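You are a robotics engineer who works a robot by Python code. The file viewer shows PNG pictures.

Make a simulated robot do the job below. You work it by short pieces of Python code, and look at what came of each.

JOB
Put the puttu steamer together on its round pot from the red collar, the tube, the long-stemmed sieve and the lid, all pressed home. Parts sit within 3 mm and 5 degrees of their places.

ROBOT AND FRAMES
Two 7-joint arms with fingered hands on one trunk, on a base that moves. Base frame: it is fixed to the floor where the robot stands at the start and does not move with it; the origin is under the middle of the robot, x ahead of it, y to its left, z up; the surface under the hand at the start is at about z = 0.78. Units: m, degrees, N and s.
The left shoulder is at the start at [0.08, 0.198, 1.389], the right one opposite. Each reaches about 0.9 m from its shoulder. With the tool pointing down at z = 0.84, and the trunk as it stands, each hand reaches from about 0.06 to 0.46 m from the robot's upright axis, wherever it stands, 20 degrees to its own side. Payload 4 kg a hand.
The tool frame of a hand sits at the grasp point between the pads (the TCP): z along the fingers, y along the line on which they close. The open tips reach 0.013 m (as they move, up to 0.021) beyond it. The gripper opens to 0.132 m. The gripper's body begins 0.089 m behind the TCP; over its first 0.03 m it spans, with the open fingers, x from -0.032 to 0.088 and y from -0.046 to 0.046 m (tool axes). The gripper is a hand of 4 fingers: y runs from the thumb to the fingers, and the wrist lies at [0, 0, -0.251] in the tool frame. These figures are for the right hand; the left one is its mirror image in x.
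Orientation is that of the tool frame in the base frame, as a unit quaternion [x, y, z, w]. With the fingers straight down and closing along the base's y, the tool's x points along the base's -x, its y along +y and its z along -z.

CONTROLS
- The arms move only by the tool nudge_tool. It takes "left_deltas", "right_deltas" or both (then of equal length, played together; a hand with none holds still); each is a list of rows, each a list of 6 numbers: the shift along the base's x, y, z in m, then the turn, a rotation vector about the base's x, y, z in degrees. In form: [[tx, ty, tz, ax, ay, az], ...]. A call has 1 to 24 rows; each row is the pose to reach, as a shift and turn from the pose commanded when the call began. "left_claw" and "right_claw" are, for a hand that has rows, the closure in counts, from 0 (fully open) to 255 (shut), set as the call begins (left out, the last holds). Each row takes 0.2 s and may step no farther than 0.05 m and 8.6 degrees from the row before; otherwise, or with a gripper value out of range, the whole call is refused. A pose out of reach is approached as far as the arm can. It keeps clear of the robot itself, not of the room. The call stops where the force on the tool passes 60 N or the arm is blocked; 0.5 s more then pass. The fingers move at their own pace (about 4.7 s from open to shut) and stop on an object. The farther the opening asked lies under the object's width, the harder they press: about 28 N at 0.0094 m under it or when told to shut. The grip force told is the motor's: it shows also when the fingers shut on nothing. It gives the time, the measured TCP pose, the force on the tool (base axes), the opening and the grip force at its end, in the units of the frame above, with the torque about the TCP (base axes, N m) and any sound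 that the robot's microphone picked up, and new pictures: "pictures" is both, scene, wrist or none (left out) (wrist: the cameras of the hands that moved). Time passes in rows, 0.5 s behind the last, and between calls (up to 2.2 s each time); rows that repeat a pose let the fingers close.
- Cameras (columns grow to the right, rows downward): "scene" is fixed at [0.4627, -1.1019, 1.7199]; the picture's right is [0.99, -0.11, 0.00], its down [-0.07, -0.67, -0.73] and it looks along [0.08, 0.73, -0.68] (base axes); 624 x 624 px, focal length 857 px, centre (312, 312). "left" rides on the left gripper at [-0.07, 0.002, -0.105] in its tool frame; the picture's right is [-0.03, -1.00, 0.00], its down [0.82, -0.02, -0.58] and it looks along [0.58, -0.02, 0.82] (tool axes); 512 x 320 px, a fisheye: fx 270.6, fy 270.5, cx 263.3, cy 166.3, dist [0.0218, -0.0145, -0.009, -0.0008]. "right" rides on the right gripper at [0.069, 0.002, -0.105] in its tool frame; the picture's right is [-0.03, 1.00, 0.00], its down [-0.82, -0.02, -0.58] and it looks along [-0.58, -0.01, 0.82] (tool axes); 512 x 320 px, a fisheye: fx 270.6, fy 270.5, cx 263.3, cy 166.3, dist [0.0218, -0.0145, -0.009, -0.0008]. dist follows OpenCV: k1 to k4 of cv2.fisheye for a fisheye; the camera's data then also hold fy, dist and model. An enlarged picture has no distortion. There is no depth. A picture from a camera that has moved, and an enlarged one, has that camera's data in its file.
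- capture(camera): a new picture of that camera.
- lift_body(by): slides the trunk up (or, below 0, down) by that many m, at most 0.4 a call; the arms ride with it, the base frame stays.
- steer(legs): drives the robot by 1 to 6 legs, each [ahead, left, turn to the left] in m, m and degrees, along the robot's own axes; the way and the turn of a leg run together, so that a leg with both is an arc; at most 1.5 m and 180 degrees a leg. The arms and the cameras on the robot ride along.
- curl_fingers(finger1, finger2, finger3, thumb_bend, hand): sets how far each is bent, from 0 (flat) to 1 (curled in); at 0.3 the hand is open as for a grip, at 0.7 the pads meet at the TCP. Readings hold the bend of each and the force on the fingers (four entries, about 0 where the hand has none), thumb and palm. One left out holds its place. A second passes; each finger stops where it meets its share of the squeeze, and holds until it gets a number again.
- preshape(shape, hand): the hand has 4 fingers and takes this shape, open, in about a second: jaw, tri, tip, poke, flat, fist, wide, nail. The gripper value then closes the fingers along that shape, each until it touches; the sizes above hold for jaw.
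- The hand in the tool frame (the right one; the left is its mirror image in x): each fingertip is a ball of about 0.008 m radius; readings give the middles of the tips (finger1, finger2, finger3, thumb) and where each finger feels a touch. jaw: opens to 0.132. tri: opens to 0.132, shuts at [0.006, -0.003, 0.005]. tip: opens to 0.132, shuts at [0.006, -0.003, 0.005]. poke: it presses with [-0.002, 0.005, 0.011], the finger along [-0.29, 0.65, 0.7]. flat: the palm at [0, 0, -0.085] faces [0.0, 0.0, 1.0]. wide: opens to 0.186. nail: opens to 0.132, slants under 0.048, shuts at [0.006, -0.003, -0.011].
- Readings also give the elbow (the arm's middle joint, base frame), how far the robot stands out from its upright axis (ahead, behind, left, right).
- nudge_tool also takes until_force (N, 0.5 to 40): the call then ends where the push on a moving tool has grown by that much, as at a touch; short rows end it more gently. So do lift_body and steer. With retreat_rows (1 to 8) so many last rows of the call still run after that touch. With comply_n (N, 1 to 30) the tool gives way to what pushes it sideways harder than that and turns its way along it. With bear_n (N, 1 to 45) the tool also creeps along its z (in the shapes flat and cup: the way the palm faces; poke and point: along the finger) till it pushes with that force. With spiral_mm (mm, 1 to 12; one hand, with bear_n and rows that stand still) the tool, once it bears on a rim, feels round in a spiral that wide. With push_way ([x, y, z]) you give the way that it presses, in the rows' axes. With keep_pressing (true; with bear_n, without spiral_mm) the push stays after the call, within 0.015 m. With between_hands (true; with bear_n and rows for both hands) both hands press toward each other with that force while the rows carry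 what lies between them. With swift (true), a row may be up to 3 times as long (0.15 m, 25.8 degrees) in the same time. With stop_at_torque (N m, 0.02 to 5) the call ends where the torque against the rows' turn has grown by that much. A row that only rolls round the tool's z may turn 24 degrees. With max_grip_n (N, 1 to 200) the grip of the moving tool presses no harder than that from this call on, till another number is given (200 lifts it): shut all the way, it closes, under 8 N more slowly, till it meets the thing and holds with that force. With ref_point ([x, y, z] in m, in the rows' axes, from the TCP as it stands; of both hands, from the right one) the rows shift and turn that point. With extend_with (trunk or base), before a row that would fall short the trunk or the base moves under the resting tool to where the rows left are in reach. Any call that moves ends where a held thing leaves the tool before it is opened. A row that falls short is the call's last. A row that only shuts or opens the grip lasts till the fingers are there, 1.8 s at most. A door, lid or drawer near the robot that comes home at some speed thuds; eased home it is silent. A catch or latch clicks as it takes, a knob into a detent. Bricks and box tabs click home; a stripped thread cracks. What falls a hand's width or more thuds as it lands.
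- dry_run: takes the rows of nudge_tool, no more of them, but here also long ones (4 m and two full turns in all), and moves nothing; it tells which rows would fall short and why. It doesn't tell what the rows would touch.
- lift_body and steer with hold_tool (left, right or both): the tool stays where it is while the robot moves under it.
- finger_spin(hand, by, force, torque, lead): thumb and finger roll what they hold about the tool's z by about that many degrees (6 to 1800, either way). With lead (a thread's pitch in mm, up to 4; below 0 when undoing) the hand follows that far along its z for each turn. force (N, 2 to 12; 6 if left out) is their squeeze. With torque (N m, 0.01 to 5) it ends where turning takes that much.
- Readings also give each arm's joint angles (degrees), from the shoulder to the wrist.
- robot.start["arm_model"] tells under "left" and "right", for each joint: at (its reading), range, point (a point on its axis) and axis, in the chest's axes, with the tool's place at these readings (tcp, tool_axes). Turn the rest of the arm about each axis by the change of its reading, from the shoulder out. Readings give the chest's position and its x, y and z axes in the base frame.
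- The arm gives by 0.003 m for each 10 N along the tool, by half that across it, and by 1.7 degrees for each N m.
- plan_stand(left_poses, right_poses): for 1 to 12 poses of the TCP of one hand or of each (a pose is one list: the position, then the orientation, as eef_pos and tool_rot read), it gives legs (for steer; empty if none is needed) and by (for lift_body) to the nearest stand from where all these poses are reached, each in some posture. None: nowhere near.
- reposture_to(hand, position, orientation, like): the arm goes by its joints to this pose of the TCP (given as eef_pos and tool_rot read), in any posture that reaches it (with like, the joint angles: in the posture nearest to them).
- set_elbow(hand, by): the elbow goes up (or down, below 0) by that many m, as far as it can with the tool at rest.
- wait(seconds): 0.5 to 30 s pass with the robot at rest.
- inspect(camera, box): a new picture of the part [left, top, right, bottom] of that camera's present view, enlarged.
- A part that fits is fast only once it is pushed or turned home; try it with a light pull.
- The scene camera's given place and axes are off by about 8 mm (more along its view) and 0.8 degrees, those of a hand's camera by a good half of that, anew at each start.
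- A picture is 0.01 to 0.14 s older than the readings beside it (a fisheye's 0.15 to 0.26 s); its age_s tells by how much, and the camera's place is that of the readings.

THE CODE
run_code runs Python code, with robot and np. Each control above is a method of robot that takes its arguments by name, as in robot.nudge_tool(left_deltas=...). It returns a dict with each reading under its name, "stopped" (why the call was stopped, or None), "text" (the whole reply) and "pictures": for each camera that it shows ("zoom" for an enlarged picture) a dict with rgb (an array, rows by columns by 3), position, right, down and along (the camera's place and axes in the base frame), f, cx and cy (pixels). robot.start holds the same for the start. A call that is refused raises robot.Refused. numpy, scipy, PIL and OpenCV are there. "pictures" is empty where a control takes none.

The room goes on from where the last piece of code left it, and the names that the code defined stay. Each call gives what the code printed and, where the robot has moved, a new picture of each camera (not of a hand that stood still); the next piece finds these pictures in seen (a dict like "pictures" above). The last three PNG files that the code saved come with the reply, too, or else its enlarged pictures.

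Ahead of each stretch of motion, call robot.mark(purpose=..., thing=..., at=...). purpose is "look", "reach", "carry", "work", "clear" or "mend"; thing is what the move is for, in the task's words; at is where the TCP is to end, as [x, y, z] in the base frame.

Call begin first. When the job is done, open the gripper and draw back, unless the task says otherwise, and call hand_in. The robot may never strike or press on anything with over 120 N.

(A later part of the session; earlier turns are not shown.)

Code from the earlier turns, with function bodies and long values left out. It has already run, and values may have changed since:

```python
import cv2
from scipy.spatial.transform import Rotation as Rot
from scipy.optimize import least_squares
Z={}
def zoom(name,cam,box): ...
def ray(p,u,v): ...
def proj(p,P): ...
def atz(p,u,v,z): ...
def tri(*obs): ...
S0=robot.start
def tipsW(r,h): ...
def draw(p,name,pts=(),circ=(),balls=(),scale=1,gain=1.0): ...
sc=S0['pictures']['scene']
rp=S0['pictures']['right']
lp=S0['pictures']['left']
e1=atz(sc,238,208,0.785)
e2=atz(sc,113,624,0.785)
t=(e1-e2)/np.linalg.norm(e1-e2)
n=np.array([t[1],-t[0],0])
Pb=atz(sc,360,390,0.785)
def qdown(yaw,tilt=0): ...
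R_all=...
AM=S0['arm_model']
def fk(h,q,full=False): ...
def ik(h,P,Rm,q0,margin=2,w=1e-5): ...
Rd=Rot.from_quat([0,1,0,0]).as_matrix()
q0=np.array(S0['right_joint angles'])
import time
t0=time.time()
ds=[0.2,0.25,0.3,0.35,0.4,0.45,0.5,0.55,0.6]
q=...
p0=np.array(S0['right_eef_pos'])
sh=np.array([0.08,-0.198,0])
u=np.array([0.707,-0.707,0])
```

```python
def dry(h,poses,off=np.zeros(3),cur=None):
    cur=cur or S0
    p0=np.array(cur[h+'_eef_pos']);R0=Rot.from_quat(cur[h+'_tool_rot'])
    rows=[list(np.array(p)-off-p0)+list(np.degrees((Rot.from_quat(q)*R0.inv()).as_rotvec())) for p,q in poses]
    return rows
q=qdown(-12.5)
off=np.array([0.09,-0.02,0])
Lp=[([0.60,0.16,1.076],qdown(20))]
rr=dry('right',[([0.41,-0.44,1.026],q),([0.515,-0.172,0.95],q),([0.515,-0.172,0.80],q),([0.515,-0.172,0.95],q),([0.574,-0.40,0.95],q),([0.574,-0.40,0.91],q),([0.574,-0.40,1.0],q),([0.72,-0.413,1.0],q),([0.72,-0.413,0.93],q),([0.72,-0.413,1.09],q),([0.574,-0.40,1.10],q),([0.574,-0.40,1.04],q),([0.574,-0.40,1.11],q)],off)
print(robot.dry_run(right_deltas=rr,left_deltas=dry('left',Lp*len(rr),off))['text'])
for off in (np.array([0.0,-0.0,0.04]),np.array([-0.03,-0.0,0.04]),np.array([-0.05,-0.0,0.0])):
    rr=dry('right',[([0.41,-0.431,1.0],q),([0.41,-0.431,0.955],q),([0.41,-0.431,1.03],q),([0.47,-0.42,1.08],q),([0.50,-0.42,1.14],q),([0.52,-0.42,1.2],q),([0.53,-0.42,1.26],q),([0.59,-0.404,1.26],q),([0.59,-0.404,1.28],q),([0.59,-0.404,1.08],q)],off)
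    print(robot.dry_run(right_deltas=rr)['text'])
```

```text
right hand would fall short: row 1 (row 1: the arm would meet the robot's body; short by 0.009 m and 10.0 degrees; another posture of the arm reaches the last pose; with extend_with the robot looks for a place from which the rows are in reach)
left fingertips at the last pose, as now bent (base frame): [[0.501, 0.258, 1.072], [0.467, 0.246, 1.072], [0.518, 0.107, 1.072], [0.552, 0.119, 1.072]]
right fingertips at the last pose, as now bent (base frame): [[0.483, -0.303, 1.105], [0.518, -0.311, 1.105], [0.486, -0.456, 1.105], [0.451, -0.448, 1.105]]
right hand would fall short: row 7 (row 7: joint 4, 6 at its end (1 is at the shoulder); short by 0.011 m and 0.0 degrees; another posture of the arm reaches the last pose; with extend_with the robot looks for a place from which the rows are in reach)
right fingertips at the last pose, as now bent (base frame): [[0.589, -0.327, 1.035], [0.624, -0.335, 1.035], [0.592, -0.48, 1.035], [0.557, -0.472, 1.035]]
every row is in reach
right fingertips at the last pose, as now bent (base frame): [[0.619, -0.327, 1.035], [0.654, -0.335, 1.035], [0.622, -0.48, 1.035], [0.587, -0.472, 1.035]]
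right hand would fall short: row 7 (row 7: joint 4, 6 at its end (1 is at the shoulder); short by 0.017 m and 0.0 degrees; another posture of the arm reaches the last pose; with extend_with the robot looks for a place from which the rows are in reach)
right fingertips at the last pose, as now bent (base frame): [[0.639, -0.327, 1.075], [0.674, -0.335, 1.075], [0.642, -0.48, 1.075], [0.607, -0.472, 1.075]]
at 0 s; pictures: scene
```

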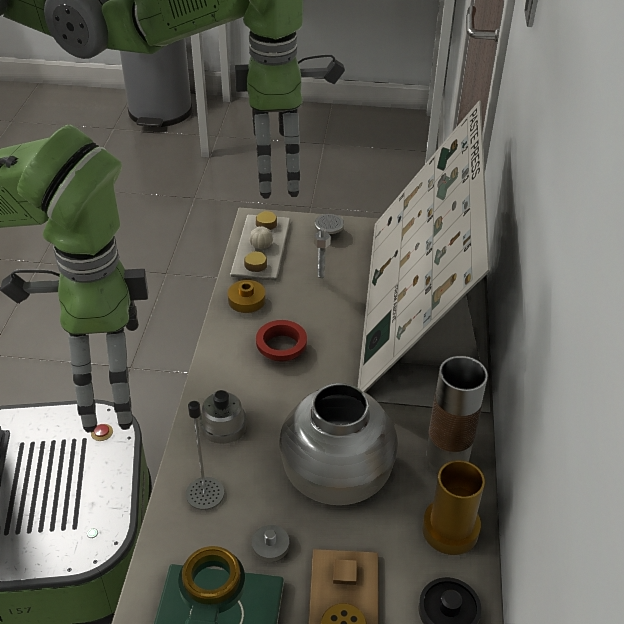

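```python
cur=dict(S0); LOG=[]
def upd(r,show=True):
    global cur
    cur={**cur,**r}; LOG.append(r)
    if show:
        keys=['clock','right_eef_pos','right_tool_rot','right_wrist_force','right_wrist_torque','right_finger_gap','right_finger_force','right_fingertips','right_finger forces','right_joint angles','robot x, y, heading','chest position']
        known=set(S0.keys())
        print('stopped:',r.get('stopped'))
        for k in keys:
            if k in r: print(' ',k,np.array(r[k]).tolist())
        for k in r:
            if k not in known: print('  *',k,r[k])
    return r
robot.mark(purpose='reach',thing='red collar',at=[0.515,-0.172,0.812])
r=upd(robot.steer(legs=[[0.09,-0.02,0]]))
print(r['text'])
```

```text
stopped: None
  clock 1.8
  right_eef_pos [0.4074, -0.449, 1.0238]
  right_tool_rot [0.0, 1.0, 0.001, -0.004]
  right_wrist_force [0.5, 0.1, 0.3]
  right_wrist_torque [-0.03, 0.01, -0.01]
  right_finger_gap 0.1316
  right_finger_force 0.0
  right_fingertips [[0.018, 0.0735, 0.0057], [-0.0179, 0.0734, 0.0053], [-0.0178, -0.0735, 0.0058], [0.0174, -0.0731, 0.005]]
  right_finger forces [0.1, 0.0, 0.0, 0.0, 0.0, 0.0]
  right_joint angles [44.8, -39.0, 84.2, 72.8, 105.7, 164.0, -29.1]
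  robot x, y, heading [0.091, -0.0234, -0.1]
  chest position [0.0973, -0.024, 1.389]
clock: 1.8
left_eef_pos: [0.6155, -0.1178, 1.0761]
left_tool_rot: [0.0, 1.0, 0.001, -0.002]
left_wrist_force: [0.1, 0.9, 1.5]
left_wrist_torque: [0.02, -0.02, 0.01]
left_finger_gap: 0.132
left_finger_force: 0.0
left_shape: jaw
left_bend: [0.3, 0.3, 0.3, 0.3]
left_finger forces: [0.0, 0.0, 0.0, 0.0, 0.0, 0.0]
left_fingertips: [[-0.0181, 0.0738, 0.0052], [0.0181, 0.0743, 0.0054], [0.0176, -0.0737, 0.0052], [-0.0183, -0.0742, 0.005]]
left_joint angles: [-33.7, 25.0, 46.5, 46.4, 106.2, 163.4, -130.0]
left_elbow: [0.3721, 0.043, 1.221]
right_eef_pos: [0.4074, -0.449, 1.0238]
right_tool_rot: [0.0, 1.0, 0.001, -0.004]
right_wrist_force: [0.5, 0.1, 0.3]
right_wrist_torque: [-0.03, 0.01, -0.01]
right_finger_gap: 0.1316
right_finger_force: 0.0
right_shape: jaw
right_bend: [0.3, 0.3, 0.3, 0.3]
right_finger forces: [0.1, 0.0, 0.0, 0.0, 0.0, 0.0]
right_fingertips: [[0.018, 0.0735, 0.0057], [-0.0179, 0.0734, 0.0053], [-0.0178, -0.0735, 0.0058], [0.0174, -0.0731, 0.005]]
right_joint angles: [44.8, -39.0, 84.2, 72.8, 105.7, 164.0, -29.1]
right_elbow: [0.1998, -0.2469, 1.1648]
trunk travel left (down, up): [-0.799, 0.041]
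robot x, y, heading: [0.091, -0.0234, -0.1]
stands out: [0.62, 0.275, 0.289, 0.511]
chest position: [0.0973, -0.024, 1.389]
chest axes: [[1.0, 0.0, -0.005], [0.0, 1.0, 0.0021], [0.005, -0.0021, 1.0]]
at 2 s; pictures: scene, right, left
```

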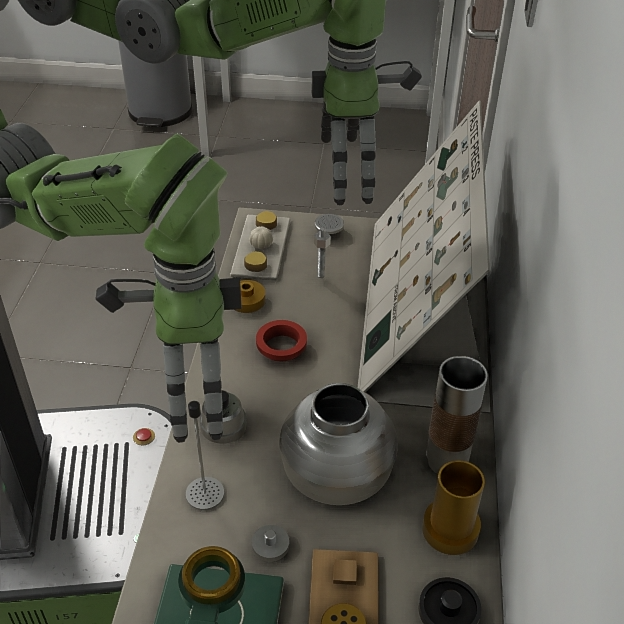

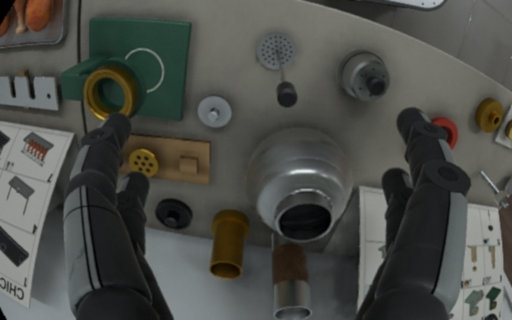

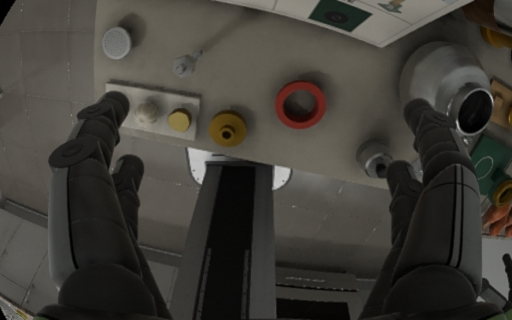

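```python
Z['r0']=rp; Z['l0']=lp; Z['s0']=sc
Z['r1']=seen['right']; Z['l1']=seen['left']; S1=dict(cur)
def zoom(name,cam,box):
    r=robot.inspect(camera=cam, box=[int(b) for b in box])
    p=r['pictures']['zoom']; Z[name]=p
    return p
zoom('r1_pot','right',[230,180,370,320])
zoom('r1_sieve','right',[250,0,400,150])
zoom('l1_collar','left',[260,65,340,145])
```

```text
at 2 s; pictures: 043_zoom.png, 044_zoom.png, 045_zoom.png
```

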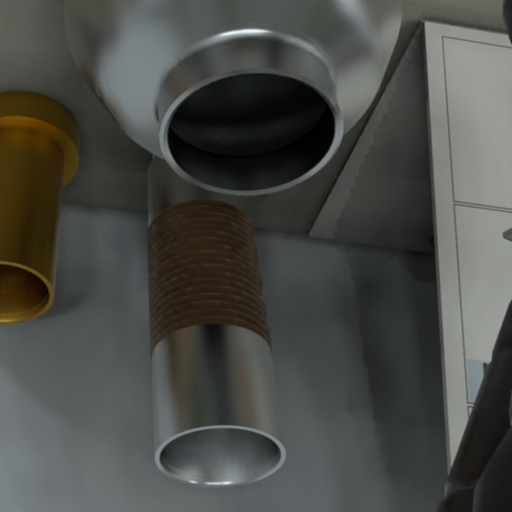

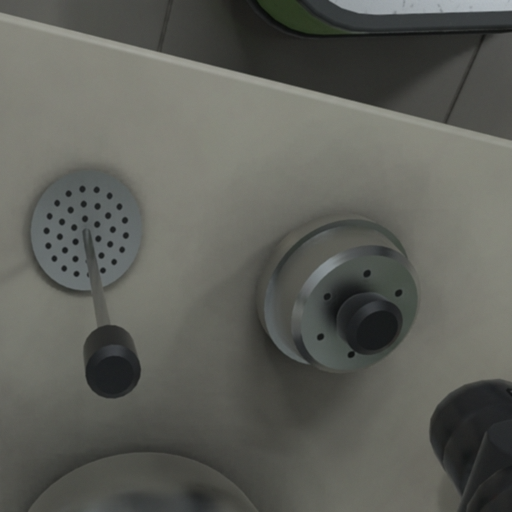

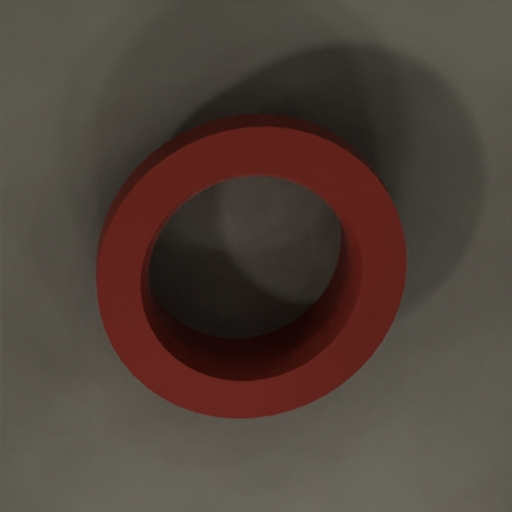

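```python
from scipy.interpolate import PchipInterpolator, CubicSpline
from scipy.spatial.transform import Slerp
CMD={h:(np.array(cur[h+'_eef_pos']),Rot.from_quat(cur[h+'_tool_rot'])) for h in ('left','right')}
def path_rows(h,wps,qend=None,n=None,vmax=0.04,rot_done=1.0,start=None):
    # smooth rows from the measured pose through the way points
    p0=np.array(cur[h+'_eef_pos']) if start is None else np.array(start);R0=Rot.from_quat(cur[h+'_tool_rot'])
    P=np.vstack([p0]+[np.array(w,float) for w in wps]); s=np.r_[0,np.cumsum(np.maximum(np.linalg.norm(np.diff(P,axis=0),axis=1),1e-6))]
    f=PchipInterpolator(s,P); ss=np.linspace(0,s[-1],400); PP=f(ss); L=np.r_[0,np.cumsum(np.linalg.norm(np.diff(PP,axis=0),axis=1))]
    rv=np.zeros(3) if qend is None else np.degrees((Rot.from_quat(qend)*R0.inv()).as_rotvec())
    if n is None: n=int(min(24,max(2,np.ceil(L[-1]/vmax)+2,np.ceil(np.linalg.norm(rv)/7/rot_done)+2)))
    w=np.minimum(1,np.minimum(np.arange(1,n+1),np.arange(n,0,-1))/3.0); u=np.cumsum(w)/w.sum()
    pts=f(np.interp(u*L[-1],L,ss))
    return [[float(x) for x in np.r_[p-p0,rv*min(1,a/rot_done)]] for p,a in zip(pts,u)]
def claw(gap): return int(round(255*(1-gap/0.132)))
rr=path_rows('right',[[0.47,-0.30,1.005],[0.515,-0.172,0.885]],qdown(0))
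ll=path_rows('left',[[0.65,0.12,1.076]],qdown(20),n=8); ll=ll+[ll[-1]]*(len(rr)-len(ll))
print(np.array(rr)[:,:3]+cur['right_eef_pos'])
d=robot.dry_run(right_deltas=rr,left_deltas=ll); print(d['text'])
if 'every row' in d['text']:
    robot.mark(purpose='reach',thing='red collar',at=[0.515,-0.172,0.812])
    r=upd(robot.nudge_tool(right_deltas=rr,left_deltas=ll,right_claw=claw(0.10)))
```

```text
[[ 0.4126 -0.4372  1.0237]
 [ 0.423  -0.4136  1.0227]
 [ 0.4383 -0.3782  1.0194]
 [ 0.4531 -0.3428  1.0141]
 [ 0.4671 -0.3075  1.0068]
 [ 0.48   -0.2733  0.9945]
 [ 0.4912 -0.2431  0.9731]
 [ 0.5005 -0.2167  0.9464]
 [ 0.5084 -0.1933  0.9167]
 [ 0.5129 -0.1789  0.8957]
 [ 0.515  -0.172   0.885 ]]
right hand would fall short: row 1, 2, 3, 4, 5, 6, 7, 8, 9, 10, 11 (row 1: the arm would meet the robot's body; short by 0.013 m and 0.0 degrees; another posture of the arm reaches the last pose; with extend_with the robot looks for a place from which the rows are in reach)
left fingertips at the last pose, as now bent (base frame): [[0.638, 0.197, 1.072], [0.604, 0.185, 1.072], [0.655, 0.046, 1.072], [0.689, 0.058, 1.073]]
right fingertips at the last pose, as now bent (base frame): [[0.493, -0.096, 0.882], [0.529, -0.096, 0.882], [0.529, -0.244, 0.882], [0.493, -0.244, 0.882]]
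at 2 s; pictures: scene
```

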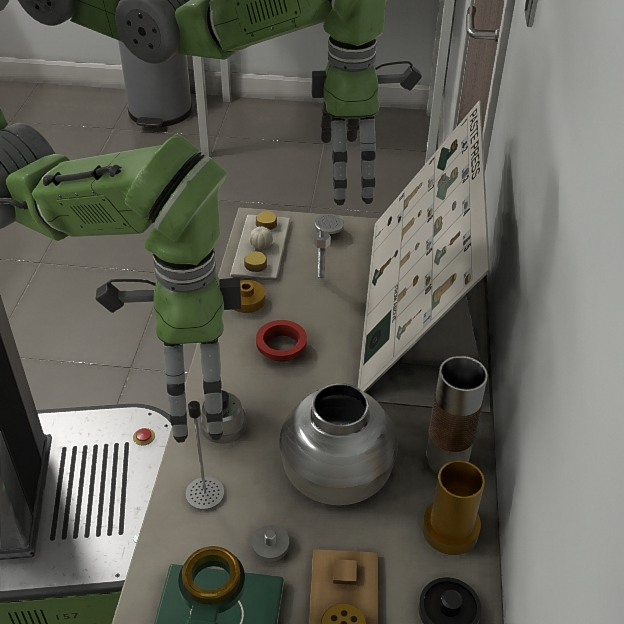

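```python
for wps,yaw in [([[0.46,-0.40,1.015],[0.50,-0.29,0.99],[0.515,-0.172,0.885]],0),([[0.46,-0.43,1.015],[0.51,-0.31,0.99],[0.515,-0.172,0.885]],0),([[0.47,-0.30,1.005],[0.515,-0.172,0.885]],30)]:
    rr=path_rows('right',wps,qdown(yaw))
    ll=path_rows('left',[[0.65,0.12,1.076]],qdown(20),n=8); ll=ll+[ll[-1]]*(len(rr)-len(ll))
    d=robot.dry_run(right_deltas=rr,left_deltas=ll); print(len(rr),d['text'].split('\n')[0])
```

```text
11 every row is in reach
12 every row is in reach
11 right hand would fall short: row 1, 2, 3, 4, 5, 6, 7, 8, 9, 10, 11 (row 1: the arm would meet the robot's body; short by 0.013 m and 1.0 degrees; another posture of the arm reaches the last pose; with extend_with the robot looks for a place from which the rows are in reach)
at 2 s; pictures: scene
```

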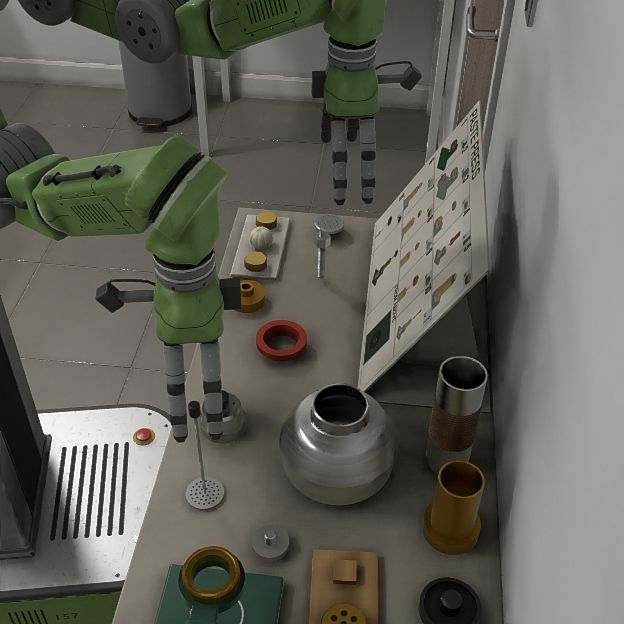

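```python
rr=path_rows('right',[[0.46,-0.40,1.015],[0.50,-0.29,0.99],[0.515,-0.172,0.885]],qdown(0))
ll=path_rows('left',[[0.65,0.12,1.076]],qdown(20),n=8); ll=ll+[ll[-1]]*(len(rr)-len(ll))
robot.mark(purpose='reach',thing='red collar',at=[0.515,-0.172,0.812])
r=upd(robot.nudge_tool(right_deltas=rr,left_deltas=ll,right_claw=claw(0.10)))
print(r['left_eef_pos'])
```

```text
stopped: None
  clock 5.2
  right_eef_pos [0.5115, -0.1713, 0.8873]
  right_tool_rot [0.001, 1.0, 0.0, 0.001]
  right_wrist_force [-0.9, 0.7, -0.4]
  right_wrist_torque [0.0, -0.01, 0.0]
  right_finger_gap 0.0958
  right_finger_force 0.0
  right_fingertips [[0.0182, 0.0577, 0.0055], [-0.0182, 0.0577, 0.0047], [-0.0179, -0.0584, 0.0052], [0.0177, -0.0582, 0.0048]]
  right_finger forces [0.0, 0.0, 0.0, 0.0, 0.0, 0.1]
  right_joint angles [-7.7, -11.1, 24.0, 96.2, 126.3, 139.8, 44.0]
  robot x, y, heading [0.0906, -0.0232, -0.1]
  chest position [0.0929, -0.0215, 1.3931]
  * left joints allow a turn about the tool's z of [60.0, -310.0]
  * right joints allow a turn about the tool's z of [130.0, -230.0]
[0.6476, 0.1218, 1.0761]
at 5 s; pictures: scene, right, left
```

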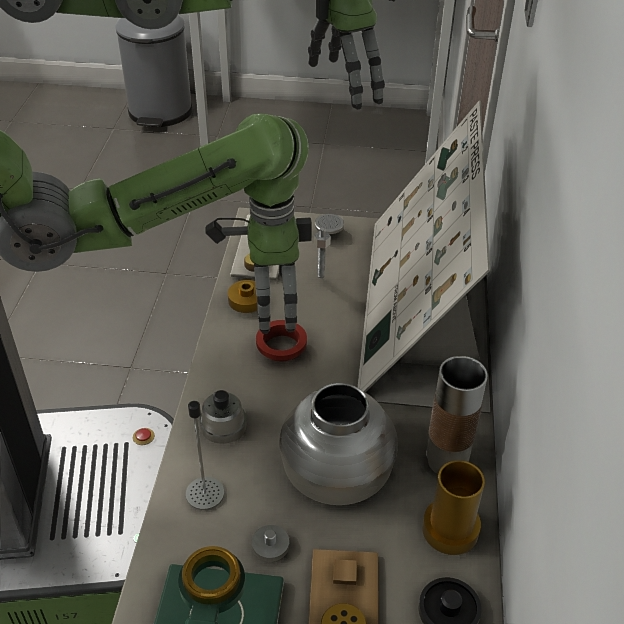

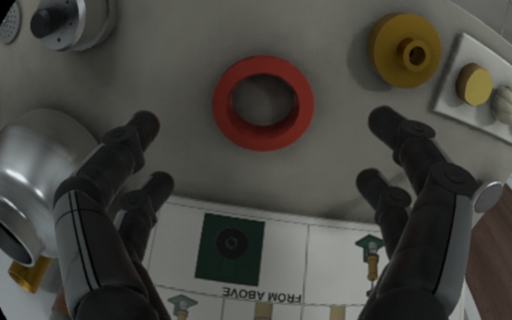

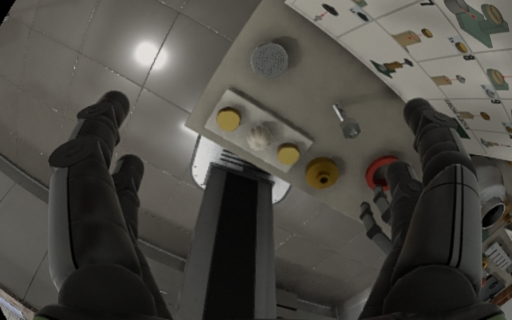

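```python
Z['r2']=seen['right']; S2=dict(cur)
zoom('r2_collar','right',[200,40,326,166])
zoom('r2_lid','right',[10,0,130,90])
zoom('r2_pot','right',[0,170,80,290])
print(Z['r2']['position'],Z['r2_collar']['position'],Z['r1']['position'],Z['r1_pot']['position'],Z['r1']['along'],Z['r1_pot']['along'])
```

```text
[ 0.442  -0.1714  0.9906] [ 0.442  -0.1714  0.9906] [ 0.339  -0.448   1.1299] [ 0.339  -0.448   1.1299] [ 0.5739 -0.013  -0.8188] [ 0.5739 -0.013  -0.8188]
at 5 s; pictures: 054_zoom.png, 055_zoom.png, 056_zoom.png
```

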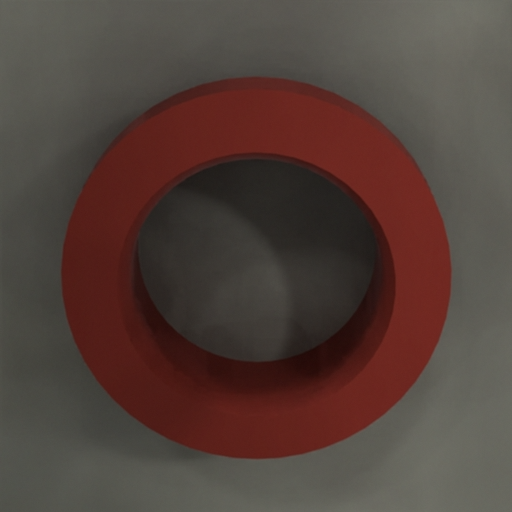

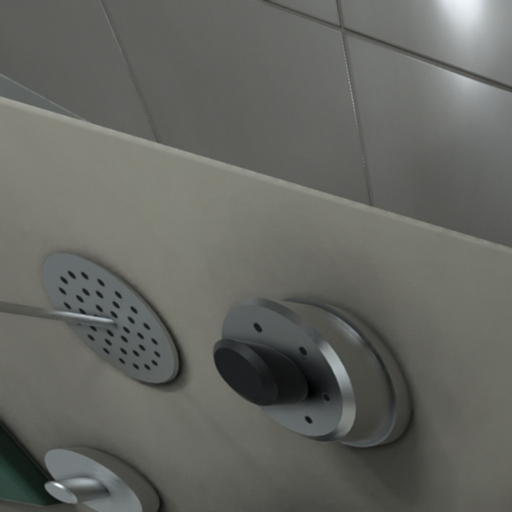

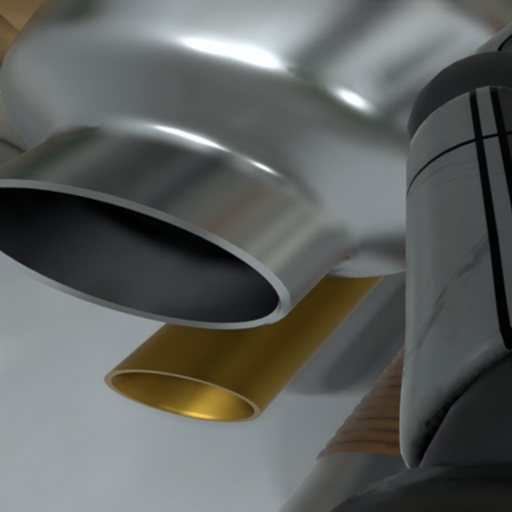

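```python
from scipy.ndimage import map_coordinates, gaussian_filter
def corr(p,x):
    # x: 3 shift (camera axes), 3 rotvec (camera axes)
    B=np.stack([p['right'],p['down'],p['along']],1); U,_,V=np.linalg.svd(B); B=U@V
    B2=B@Rot.from_rotvec(x[3:6]).as_matrix()
    return {**p,'position':np.array(p['position'])+B@x[:3],'right':B2[:,0],'down':B2[:,1],'along':B2[:,2]}
def rays(p,uv):
    uv=np.asarray(uv,float)
    if p.get('model')=='fisheye':
        K=np.array([[p['f'],0,p['cx']],[0,p['fy'],p['cy']],[0,0,1]])
        xy=cv2.fisheye.undistortPoints(uv[None],K,np.array(p['dist']))[0]
    else: xy=(uv-[p['cx'],p['cy']])/p['f']
    return np.outer(xy[:,0],p['right'])+np.outer(xy[:,1],p['down'])+p['along']
def circ_res(p,uv,c):
    d=rays(p,uv);o=p['position'];X=o+d*((c[2]-o[2])/d[:,2])[:,None]
    a=np.arctan2(X[:,1]-c[1],X[:,0]-c[0])
    f=lambda a:proj(p,c[:3]+c[3]*np.stack([np.cos(a),np.sin(a),0*a],1))
    q=f(a);tt=f(a+1e-3)-q;tt/=np.linalg.norm(tt,axis=1)[:,None]
    return (uv-q)[:,0]*tt[:,1]-(uv-q)[:,1]*tt[:,0]
def fitc(p,uv,z):
    d=rays(p,uv);o=p['position'];X=o+d*((z-o[2])/d[:,2])[:,None]
    s=np.linalg.lstsq(np.c_[2*X[:,:2],np.ones(len(X))],(X[:,:2]**2).sum(1),rcond=None)[0]
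    c=[s[0],s[1],np.sqrt(s[2]+s[0]**2+s[1]**2)]
    s=least_squares(lambda c:circ_res(p,np.array(uv,float),np.array([c[0],c[1],z,c[2]])),c,loss='soft_l1',f_scale=0.4,x_scale=1e-3)
    return np.array([s.x[0],s.x[1],z,s.x[2]])
def edges(p,c,w=3,arc=(0,360),N=120,thr=1.0):
    im=gaussian_filter(np.sqrt(p['rgb'].astype(float))*16,(0.8,0.8,0))
    a=np.radians(np.linspace(*arc,N,endpoint=False))
    f=lambda a:proj(p,c[:3]+c[3]*np.stack([np.cos(a),np.sin(a),0*a],1))
    q=f(a);tt=f(a+1e-3)-q;tt/=np.linalg.norm(tt,axis=1)[:,None];nn=np.c_[tt[:,1],-tt[:,0]]
    s=np.arange(-w-1,w+1.01,0.25);out=[];H,W=im.shape[:2]
    for qi,ni in zip(q,nn):
        if not(6<qi[0]<W-6 and 6<qi[1]<H-6): continue
        P=qi+np.outer(s,ni)-0.5
        v=np.stack([map_coordinates(im[...,k],[P[:,1],P[:,0]],order=1) for k in range(3)],1)
        g=np.linalg.norm(v[8:]-v[:-8],axis=1);i=np.argmax(g)
        if 0<i<len(g)-1 and g[i]>thr*6: out.append(qi+ni*s[i+4])
    return np.array(out)
OBS={};PTS={};C0={}
def addc(name,img,uv,z,w=3,arc=(0,360)):
    p=Z[img];c=fitc(p,uv,z)
    for ww in (w,2):
        e=edges(p,c,ww,arc);c=fitc(p,e,z)
    r=circ_res(p,e,c);e=e[abs(r)<1.2]
    OBS[(name,img)]=e;C0.setdefault(name,c);print(name,img,c,len(e),round(float(r.std()),2))
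addc('collar','s_collar',[(108,280),(307,139),(507,275),(307,419),(160,374)],0.807)
addc('collar','r2_collar',[(62,272),(451,272),(256,458),(256,89)],0.807)
addc('collar','l1_collar',[(96,282),(406,260),(245,418),(262,126)],0.807)
addc('collar','l_collar',[(104,285),(367,245),(220,408),(252,125)],0.807,w=4)
addc('pot','s_pot',[(136,262),(473,272),(303,139),(310,398)],0.907)
addc('pot','r_pot',[(177,298),(318,296),(247,257),(247,339)],0.907)
addc('pot','r1_pot',[(160,140),(343,123),(258,69),(245,195)],0.907)
addc('pot','r2_pot',[(10,180),(170,213),(288,302),(225,329),(100,306),(10,258)],0.907)
addc('tube','s_tube',[(221,118),(435,135),(322,49),(335,204)],0.962)
addc('tube','r1_pot',[(154,458),(286,454),(220,426),(220,487)],0.962)
addc('disc','s_sieve',[(148,520),(332,514),(243,441),(238,594)],0.792)
addc('disc','r_sieve',[(64,127),(169,128),(116,79),(116,176)],0.792)
addc('disc','r1_sieve',[(31,232),(142,226),(88,168),(84,290)],0.792)
PTS['sb']={'s_sieve':(238.5,517),'r_sieve':(116.5,128.5),'r1_sieve':(87,231),'r2_lid':(113,324)}
PTS['st']={'s_sieve':(186,90),'r_sieve':(111,380),'r1_sieve':(113,376)}
PTS['lt']={'s_sieve':(315.5,46),'r_sieve':(380,242),'r1_sieve':(378,330),'r2_lid':(238,373)}
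def blob(img,u,v,R=7):
    g=Z[img]['rgb'].astype(float).mean(2)
    for _ in range(2):
        u0,v0=int(u),int(v);w=g[v0-R:v0+R+1,u0-R:u0+R+1];m=np.clip((np.median(w)+w.min())/2+3-w,0,None)
        yy,xx=np.mgrid[-R:R+1,-R:R+1];u=u0+.5+(m*xx).sum()/m.sum();v=v0+.5+(m*yy).sum()/m.sum()
    return u,v
for img,l in {'s_sieve':[(260,100),(292,136),(353,130),(379,89)],'r_sieve':[(374,185),(338,203),(334,235),(405,200)],'r1_sieve':[(367,273),(327,296),(320,337),(351,354),(398,293)],'r2_lid':[(258,327),(303,351),(326,397),(308,420)]}.items():
    for uv in l: print(img,uv,atz(Z[img],*blob(img,*uv),0.834))
```

```text
collar s_collar [ 0.5153 -0.1699  0.807   0.0389] 104 0.75
collar r2_collar [ 0.5209 -0.1734  0.807   0.0378] 111 0.45
collar l1_collar [ 0.5297 -0.1778  0.807   0.0386] 117 0.34
collar l_collar [ 0.5282 -0.1739  0.807   0.0385] 110 0.33
pot s_pot [ 0.5736 -0.3991  0.907   0.0358] 93 0.53
pot r_pot [ 0.5752 -0.4013  0.907   0.0356] 94 0.37
pot r1_pot [ 0.5813 -0.4026  0.907   0.0358] 103 0.39
pot r2_pot [ 0.5718 -0.3909  0.907   0.0323] 69 0.74
tube s_tube [ 0.7205 -0.4129  0.962   0.0289] 113 0.4
tube r1_pot [ 0.7233 -0.4139  0.962   0.0285] 90 0.68
disc s_sieve [ 0.3943 -0.4312  0.792   0.0249] 101 0.39
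disc r_sieve [ 0.397  -0.43    0.792   0.0244] 117 0.2
disc r1_sieve [ 0.4024 -0.4315  0.792   0.0251] 83 0.87
s_sieve (260, 100) [ 0.4053 -0.3196  0.834 ]
s_sieve (292, 136) [ 0.4141 -0.3341  0.834 ]
s_sieve (353, 130) [ 0.4305 -0.3333  0.834 ]
s_sieve (379, 89) [ 0.4389 -0.319   0.834 ]
r_sieve (374, 185) [ 0.4091 -0.3215  0.834 ]
r_sieve (338, 203) [ 0.4149 -0.3332  0.834 ]
r_sieve (334, 235) [ 0.4312 -0.3339  0.834 ]
r_sieve (405, 200) [ 0.4142 -0.3058  0.834 ]
r1_sieve (367, 273) [ 0.413  -0.3219  0.834 ]
r1_sieve (327, 296) [ 0.4223 -0.3348  0.834 ]
r1_sieve (320, 337) [ 0.438  -0.3355  0.834 ]
r1_sieve (351, 354) [ 0.4444 -0.3202  0.834 ]
r1_sieve (398, 293) [ 0.4209 -0.3074  0.834 ]
r2_lid (258, 327) [ 0.4144 -0.3091  0.834 ]
r2_lid (303, 351) [ 0.4224 -0.2961  0.834 ]
r2_lid (326, 397) [ 0.4354 -0.2971  0.834 ]
r2_lid (308, 420) [ 0.4459 -0.3084  0.834 ]
at 5 s; pictures: none, as the robot has not moved
```

```python
H={'h180':{'s_sieve':(260,100),'r_sieve':(374,185),'r1_sieve':(367,273),'r2_lid':(258,327)},
'h240':{'s_sieve':(292,136),'r_sieve':(338,203),'r1_sieve':(327,296)},
'h300':{'s_sieve':(353,130),'r_sieve':(334,235),'r1_sieve':(320,337)},
'h0':{'s_sieve':(379,89),'r2_lid':(308,420)},
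'h120':{'r_sieve':(405,200),'r1_sieve':(398,293),'r2_lid':(303,351)}}
for k,v in H.items(): PTS[k]={i:(uv[0]+.5,uv[1]+.5) for i,uv in v.items()}
draw(Z['r2'],'c.png',balls=[(t,0.008) for t in tipsW(S2,'right')],scale=2,gain=2)
zoom('s2_t','scene',[235,255,325,345])
draw(Z['s2_t'],'a.png',balls=[(t,0.008) for t in tipsW(S2,'right')],gain=1.5)
def grp(img):
    # stand / transient group of an image
    if img[0]=='s': return None
    k=img.split('_')[0][1:]
    return GR.get(k)
GR={'':None,'0':None,'1':'t1','2':'d1'}
GS={'t1':0.004,'d1':0.002}
def BA(verbose=True,extra=None):
    cn=sorted({k[0] for k in OBS});pn=sorted(PTS);gn=sorted(GS)
    x0=np.r_[np.zeros(18),np.zeros(3*len(gn)),np.concatenate([C0[k] for k in cn]),np.concatenate([tri(*[(Z[i],*uv) for i,uv in PTS[k].items()])[0] for k in pn])]
    def un(x):
        cam={'s':x[:6],'r':x[6:12],'l':x[12:18]};i=18
        g={k:x[i+3*j:i+3*j+3] for j,k in enumerate(gn)};i+=3*len(gn)
        c={k:x[i+4*j:i+4*j+4] for j,k in enumerate(cn)};i+=4*len(cn)
        p={k:x[i+3*j:i+3*j+3] for j,k in enumerate(pn)}
        return cam,g,c,p
    def res(x,rep=False):
        cam,g,c,pt=un(x);ca={}
        def P(i):
            if i not in ca:
                p=corr(Z[i],cam[i[0]])
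                if grp(i): p['position']=p['position']+g[grp(i)]
                ca[i]=p
            return ca[i]
        out=[cam['s']/np.r_[.005,.005,.008,[np.radians(.5)]*3],cam['r']/np.r_[.003,.003,.004,[np.radians(.3)]*3],cam['l']/np.r_[.003,.003,.004,[np.radians(.3)]*3]]
        out+=[g[k]/(GS[k]*np.array([1,1,.3])) for k in gn]
        for (k,i),e in OBS.items():
            p=P(i);m=abs((c[k][:3]-p['position'])@p['along'])/p['f']
            rr=circ_res(p,e[::2],c[k])*m; out.append(rr/0.0002*np.sqrt(4/len(rr)))
            if rep: print(k,i,round(float(np.sqrt((rr**2).mean())*1000),2),end='; ')
        for k in pn:
            for i,uv in PTS[k].items():
                p=P(i);m=abs((pt[k]-p['position'])@p['along'])/p['f']
                rr=(proj(p,pt[k])[0]-uv)*m; out.append(rr/0.0004)
                if rep and np.linalg.norm(rr)>0.0005: print(k,i,rr*1000)
        if extra: out.append(extra(cam,g,c,pt,P))
        return np.concatenate(out)
    s=least_squares(res,x0,x_scale=1e-3,loss='soft_l1',f_scale=2)
    sd=np.sqrt(np.diag(np.linalg.inv(s.jac.T@s.jac)))
    A=un(s.x);B=un(sd)
    if verbose:
        res(s.x,True);print()
        for a,b in zip(A,B):
            for k in a: print(k,a[k],'+-',np.round(b[k]*1000,1))
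    return A
CAM,G,CC,PP=BA()
```

```text
collar s_collar 0.15; collar r2_collar 0.1; collar l1_collar 0.21; collar l_collar 0.13; pot s_pot 0.22; pot r_pot 0.29; pot r1_pot 0.16; pot r2_pot 0.39; tube s_tube 0.07; tube r1_pot 0.17; disc s_sieve 0.24; disc r_sieve 0.23; disc r1_sieve 0.48; h120 r1_sieve [ 0.353  -0.3776]
lt s_sieve [0.0398 0.6089]
lt r_sieve [0.5167 0.3582]
st r1_sieve [ 0.0324 -0.5584]

s [-0.0023 -0.0006  0.0024 -0.0039  0.0081 -0.0127] +- [3.5 3.  4.3 2.  3.  3.3]
r [-0.0005  0.0032  0.0006 -0.0009 -0.0072 -0.0109] +- [2.3 2.6 2.5 2.1 2.5 3.2]
l [-0.0001  0.0008  0.0036 -0.0008 -0.0054  0.0128] +- [2.5 2.5 2.9 4.2 4.7 5.3]
d1 [-0.0021  0.0016 -0.0002] +- [1.2 1.3 0.5]
t1 [-0.0028  0.0021 -0.0022] +- [0.4 0.4 0.3]
collar [ 0.5238 -0.1744  0.8037  0.0386] +- [2.7 2.5 2.9 0.2]
disc [ 0.4036 -0.434   0.7863  0.0251] +- [2.5 2.3 3.  0.1]
pot [ 0.5809 -0.403   0.9064  0.0356] +- [2.6 2.4 2.8 0.2]
tube [ 0.7282 -0.4122  0.9588  0.0289] +- [2.7 2.6 2.8 0.1]
h0 [ 0.4479 -0.3195  0.8256] +- [2.5 2.3 2.9]
h120 [ 0.4222 -0.3059  0.8249] +- [2.5 2.3 2.9]
h180 [ 0.414  -0.3206  0.8252] +- [2.5 2.3 2.9]
h240 [ 0.4226 -0.3354  0.8261] +- [2.5 2.3 3. ]
h300 [ 0.4398 -0.3347  0.8259] +- [2.5 2.3 3. ]
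lt [ 0.4306 -0.3203  0.8459] +- [2.5 2.3 2.8]
sb [ 0.4036 -0.4339  0.7855] +- [2.5 2.3 3. ]
st [ 0.4033 -0.4335  0.9608] +- [2.5 2.3 2.7]
at 5 s; pictures: c.png, a.png
```

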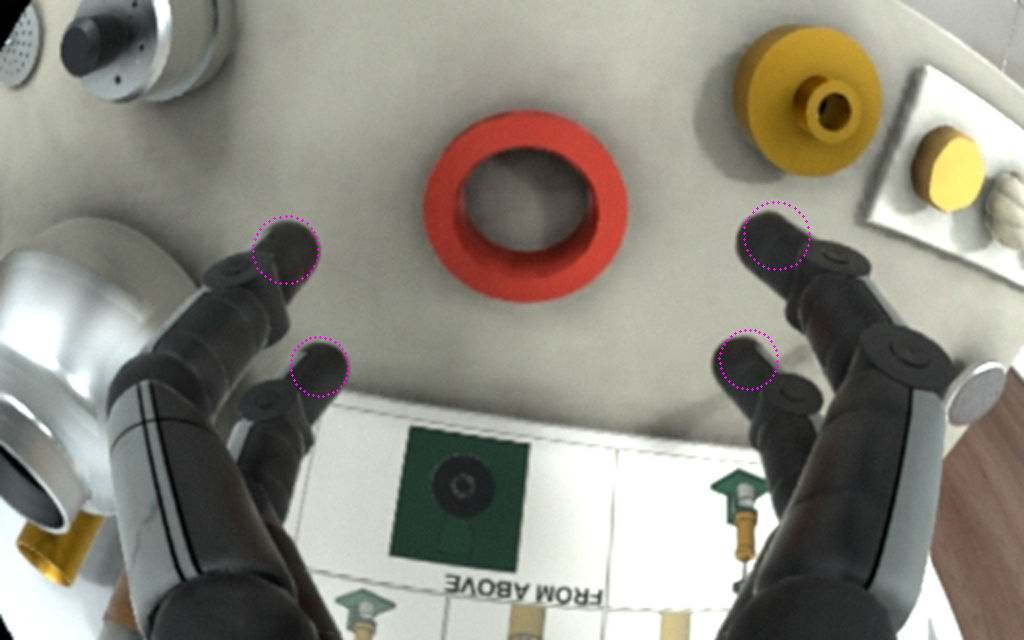

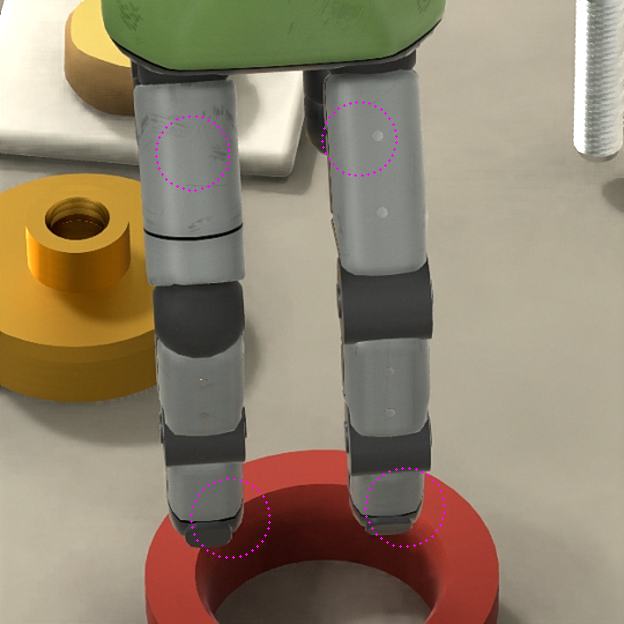

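```python
zoom('r2_ta','right',[100,100,210,210]);zoom('r2_tb','right',[325,95,435,205])
draw(Z['r2_ta'],'a.png',balls=[(t,0.008) for t in tipsW(S2,'right')],gain=1.8)
draw(Z['r2_tb'],'b.png',balls=[(t,0.008) for t in tipsW(S2,'right')],gain=1.8)
print(proj(Z['r2_ta'],tipsW(S2,'right')),proj(Z['r2_tb'],tipsW(S2,'right')))
print(proj(Z['s2_t'],tipsW(S2,'right')),proj(Z['s_rt'],tipsW(S0,'right')),proj(Z['s_lt'],tipsW(S0,'left')))
```

```text
[[1228.5279  109.0398]
 [1159.3088  361.1477]
 [ 305.5753  374.5136]
 [ 227.3642  139.2009]] [[ 266.0086  136.9888]
 [ 199.1541  380.4842]
 [-625.414   393.3935]
 [-700.9532  166.1196]]
[[192.8245 153.378 ]
 [359.5097 139.0608]
 [405.1476 507.4562]
 [230.529  518.2214]] [[ 291.3638 -118.7177]
 [ 483.5642 -133.8706]
 [ 442.2045  465.8812]
 [ 230.135   478.1538]] [[342.3979 123.0343]
 [185.4452 131.4284]
 [231.1396 501.2731]
 [401.6502 491.3979]]
at 5 s; pictures: a.png, b.png
```

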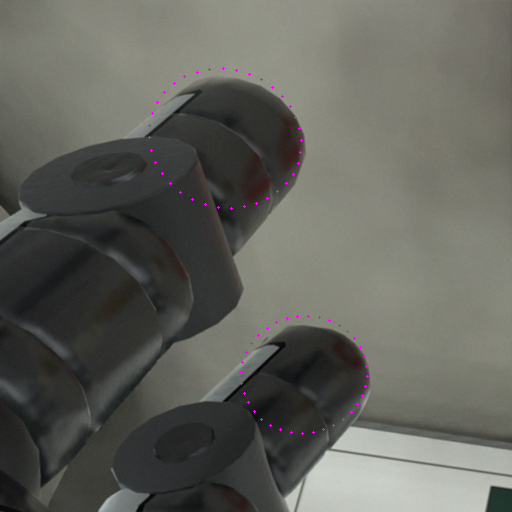

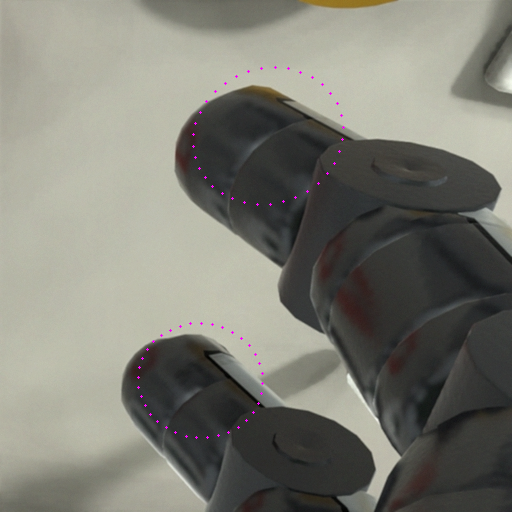

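```python
T2=tipsW(S2,'right');T0r=tipsW(S0,'right');T0l=tipsW(S0,'left')
TIP=[('r2_ta',T2[3],(230,147),'d1',(.0008,.0008)),('r2_ta',T2[2],(306,384),'d1',(.0008,.0008)),('r2_tb',T2[0],(248,155),'d1',(.0008,.0008)),('r2_tb',T2[1],(184,391),'d1',(.0008,.0008)),
('s2_t',T2[3],(206,505),'d1',(.001,.002)),('s2_t',T2[2],(386,494),'d1',(.001,.002)),
('s_rt',T0r[3],(219,467),None,(.001,.002)),('s_rt',T0r[2],(438,452),None,(.001,.002)),
('s_lt',T0l[2],(223,487),None,(.0015,.002)),('s_lt',T0l[3],(397,480),None,(.0015,.002))]
def extra(cam,g,c,pt,P):
    out=[]
    for i,X,uv,gg,sd in TIP:
        p=P(i);X=X+(g[gg] if gg else 0);m=((X-p['position'])@p['along'])/p['f']
        out.append((proj(p,X)[0]-uv)*m/np.array(sd))
    return np.concatenate(out)
CAM,G,CC,PP=BA(extra=extra)
def cp(i,g=None):
    p=corr(Z[i],CAM[i[0]]); g=g or grp(i)
    if g: p['position']=p['position']+G[g]
    return p
c=CC['collar']
draw(cp('s_collar'),'a.png',circ=[(c[:3],c[3]),(c[:3]-[0,0,.01],c[3]),(c[:3]-[0,0,.024],0.0255),(c[:3]-[0,0,.022],0.032)],gain=1.5)
draw(cp('r2_collar'),'b.png',circ=[(c[:3],c[3]),(c[:3]-[0,0,.01],c[3]),(c[:3]-[0,0,.024],0.0255),(c[:3],0.0275)],gain=1.5)
```

```text
collar s_collar 0.15; collar r2_collar 0.1; collar l1_collar 0.21; collar l_collar 0.14; pot s_pot 0.21; pot r_pot 0.28; pot r1_pot 0.16; pot r2_pot 0.41; tube s_tube 0.07; tube r1_pot 0.17; disc s_sieve 0.22; disc r_sieve 0.23; disc r1_sieve 0.48; h120 r1_sieve [ 0.3471 -0.3702]
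lt s_sieve [0.0403 0.6461]
lt r_sieve [0.5333 0.3623]
st r1_sieve [ 0.0569 -0.5368]

s [-0.0094 -0.002   0.0023 -0.0041  0.0101 -0.0094] +- [2.6 2.1 2.6 1.9 2.5 2.4]
r [ 0.0024 -0.0011 -0.0028 -0.0003 -0.0087 -0.0079] +- [0.5 0.5 0.6 2.  2.1 2.2]
l [-0.0019  0.0035  0.0054 -0.0028 -0.0089  0.015 ] +- [2.2 1.9 1.4 4.2 4.8 4.9]
d1 [-0.0012  0.0013 -0.0003] +- [0.8 1.  0.5]
t1 [-0.0027  0.0018 -0.0023] +- [0.3 0.3 0.3]
collar [ 0.5193 -0.1719  0.8036  0.0387] +- [1.  1.1 1.1 0.1]
disc [ 0.398  -0.4313  0.7862  0.0251] +- [0.7 0.6 1.1 0.1]
pot [ 0.5758 -0.4009  0.9063  0.0357] +- [0.9 0.8 0.8 0.1]
tube [ 0.7234 -0.4106  0.9586  0.0289] +- [1.2 1.1 1.  0.1]
h0 [ 0.4428 -0.3168  0.8255] +- [0.8 0.8 1. ]
h120 [ 0.4172 -0.3031  0.8248] +- [0.7 0.7 1. ]
h180 [ 0.4089 -0.3178  0.8251] +- [0.7 0.7 1. ]
h240 [ 0.4175 -0.3327  0.8261] +- [0.7 0.8 1.2]
h300 [ 0.4346 -0.3321  0.8258] +- [0.8 0.8 1.2]
lt [ 0.4256 -0.3175  0.8458] +- [0.7 0.7 0.9]
sb [ 0.3981 -0.4312  0.7853] +- [0.7 0.6 1. ]
st [ 0.3979 -0.4309  0.9609] +- [0.6 0.5 0.9]
at 5 s; pictures: a.png, b.png
```

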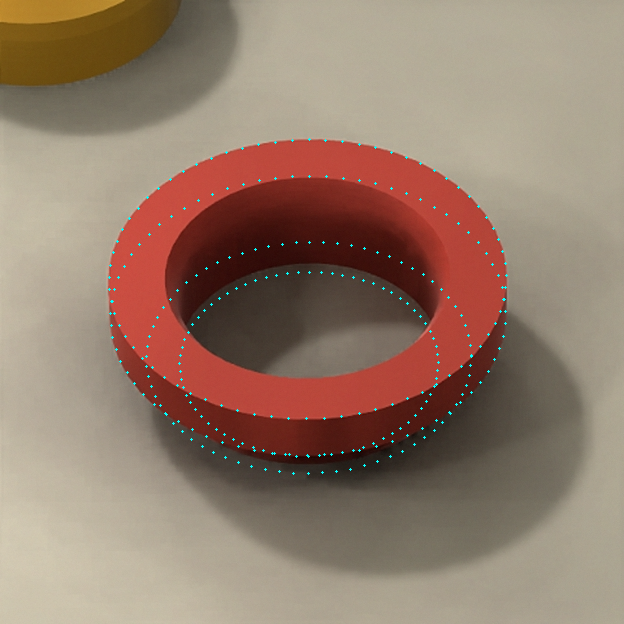

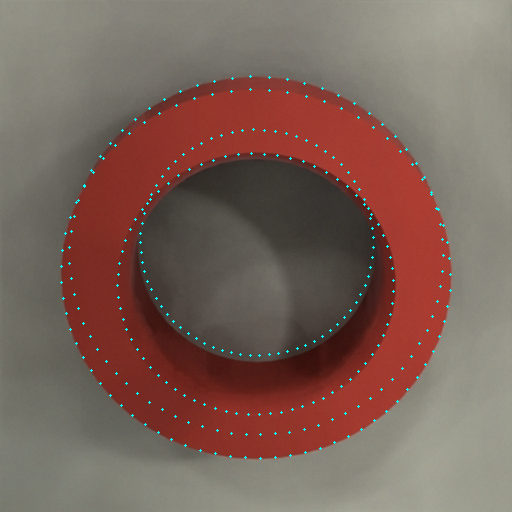

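```python
def go(wps,q=None,claw=None,n=None,vmax=0.04,check=True,hold=0,**kw):
    rr=path_rows('right',wps,q,n=n,vmax=vmax,rot_done=kw.pop('rot_done',1.0)); rr=rr+[rr[-1]]*hold
    if check:
        d=robot.dry_run(right_deltas=rr)
        if 'every row' not in d['text']: print(d['text']); return None
    if claw is not None: kw['right_claw']=claw
    return upd(robot.nudge_tool(right_deltas=rr,**kw))
robot.mark(purpose='reach',thing='red collar',at=[0.5205,-0.1732,0.805])
r=go([[0.5205,-0.1732,0.835],[0.5205,-0.1732,0.805]],qdown(0),claw=claw(0.086),n=5)
```

```text
stopped: None
  clock 6.7
  right_eef_pos [0.5201, -0.1747, 0.8042]
  right_tool_rot [0.0, 1.0, 0.0, 0.0]
  right_wrist_force [-0.5, 0.9, -0.1]
  right_wrist_torque [0.01, 0.0, -0.02]
  right_finger_gap 0.0843
  right_finger_force 0.1
  right_fingertips [[0.018, 0.0507, 0.0053], [-0.0179, 0.0516, 0.005], [-0.0184, -0.051, 0.0056], [0.0184, -0.051, 0.005]]
  right_finger forces [0.0, 0.0, 0.0, 0.0, 0.0, 0.1]
  right_joint angles [-7.3, -4.9, 11.9, 88.4, 140.8, 117.0, 58.2]
  robot x, y, heading [0.0906, -0.0233, -0.1]
  chest position [0.093, -0.0215, 1.3931]
  * right joints allow a turn about the tool's z of [110.0, -230.0]
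at 7 s; pictures: scene, right
```

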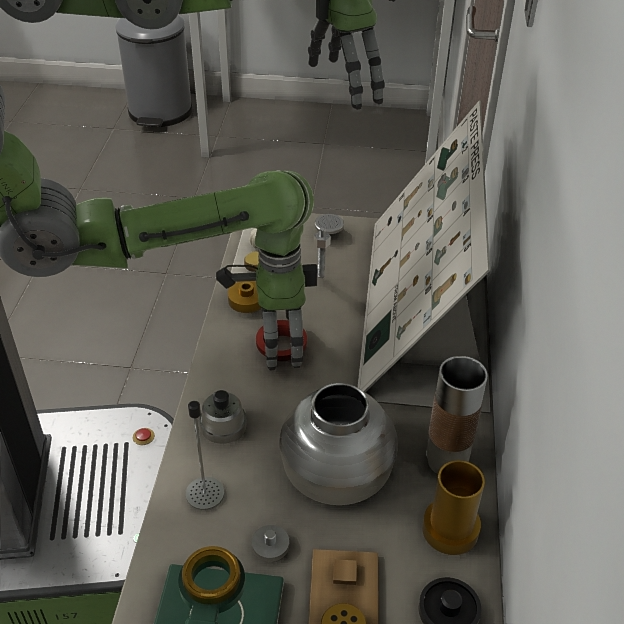

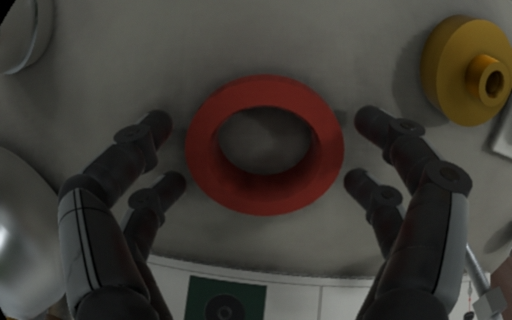

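```python
S3=dict(cur);Z['r3']=seen['right'];GR['3']='d1'
zoom('r3_collar','right',[165,45,365,245])
def autoc(name,img,w=5,arc=(0,360),c=None):
    c=CC[name] if c is None else c
    a=np.radians([0,70,140,210,280]);uv=proj(cp(img),c[:3]+c[3]*np.stack([np.cos(a),np.sin(a),0*a],1))
    addc(name,img,uv,c[2],w,arc)
autoc('collar','r3_collar')
print(fitc(cp('r3_collar'),OBS[('collar','r3_collar')],CC['collar'][2]))
CAM,G,CC,PP=BA(extra=extra,verbose=False);print(CAM,G,CC)
c=CC['collar']
draw(cp('r3_collar'),'b.png',circ=[(c[:3],c[3]),(c[:3]-[0,0,.01],c[3]),(c[:3]-[0,0,.022],0.0258)],gain=1.5)
```

```text
collar r3_collar [ 0.5222 -0.1719  0.8036  0.0384] 107 0.5
[ 0.5195 -0.1694  0.8036  0.0389]
{'s': array([-0.0085,  0.0045,  0.0039,  0.0026,  0.0088, -0.0091]), 'r': array([ 0.0012, -0.001 , -0.0026,  0.0007, -0.0012, -0.0049]), 'l': array([-0.0033,  0.0048,  0.0039, -0.0043, -0.009 ,  0.0113])} {'d1': array([-0.0018,  0.0018,  0.0013]), 't1': array([-0.0027,  0.002 , -0.0028])} {'collar': array([ 0.5187, -0.17  ,  0.8051,  0.0387]), 'disc': array([ 0.3978, -0.4295,  0.7863,  0.0251]), 'pot': array([ 0.5752, -0.3997,  0.9062,  0.0356]), 'tube': array([ 0.7227, -0.4096,  0.9584,  0.0289])}
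at 7 s; pictures: b.png
```

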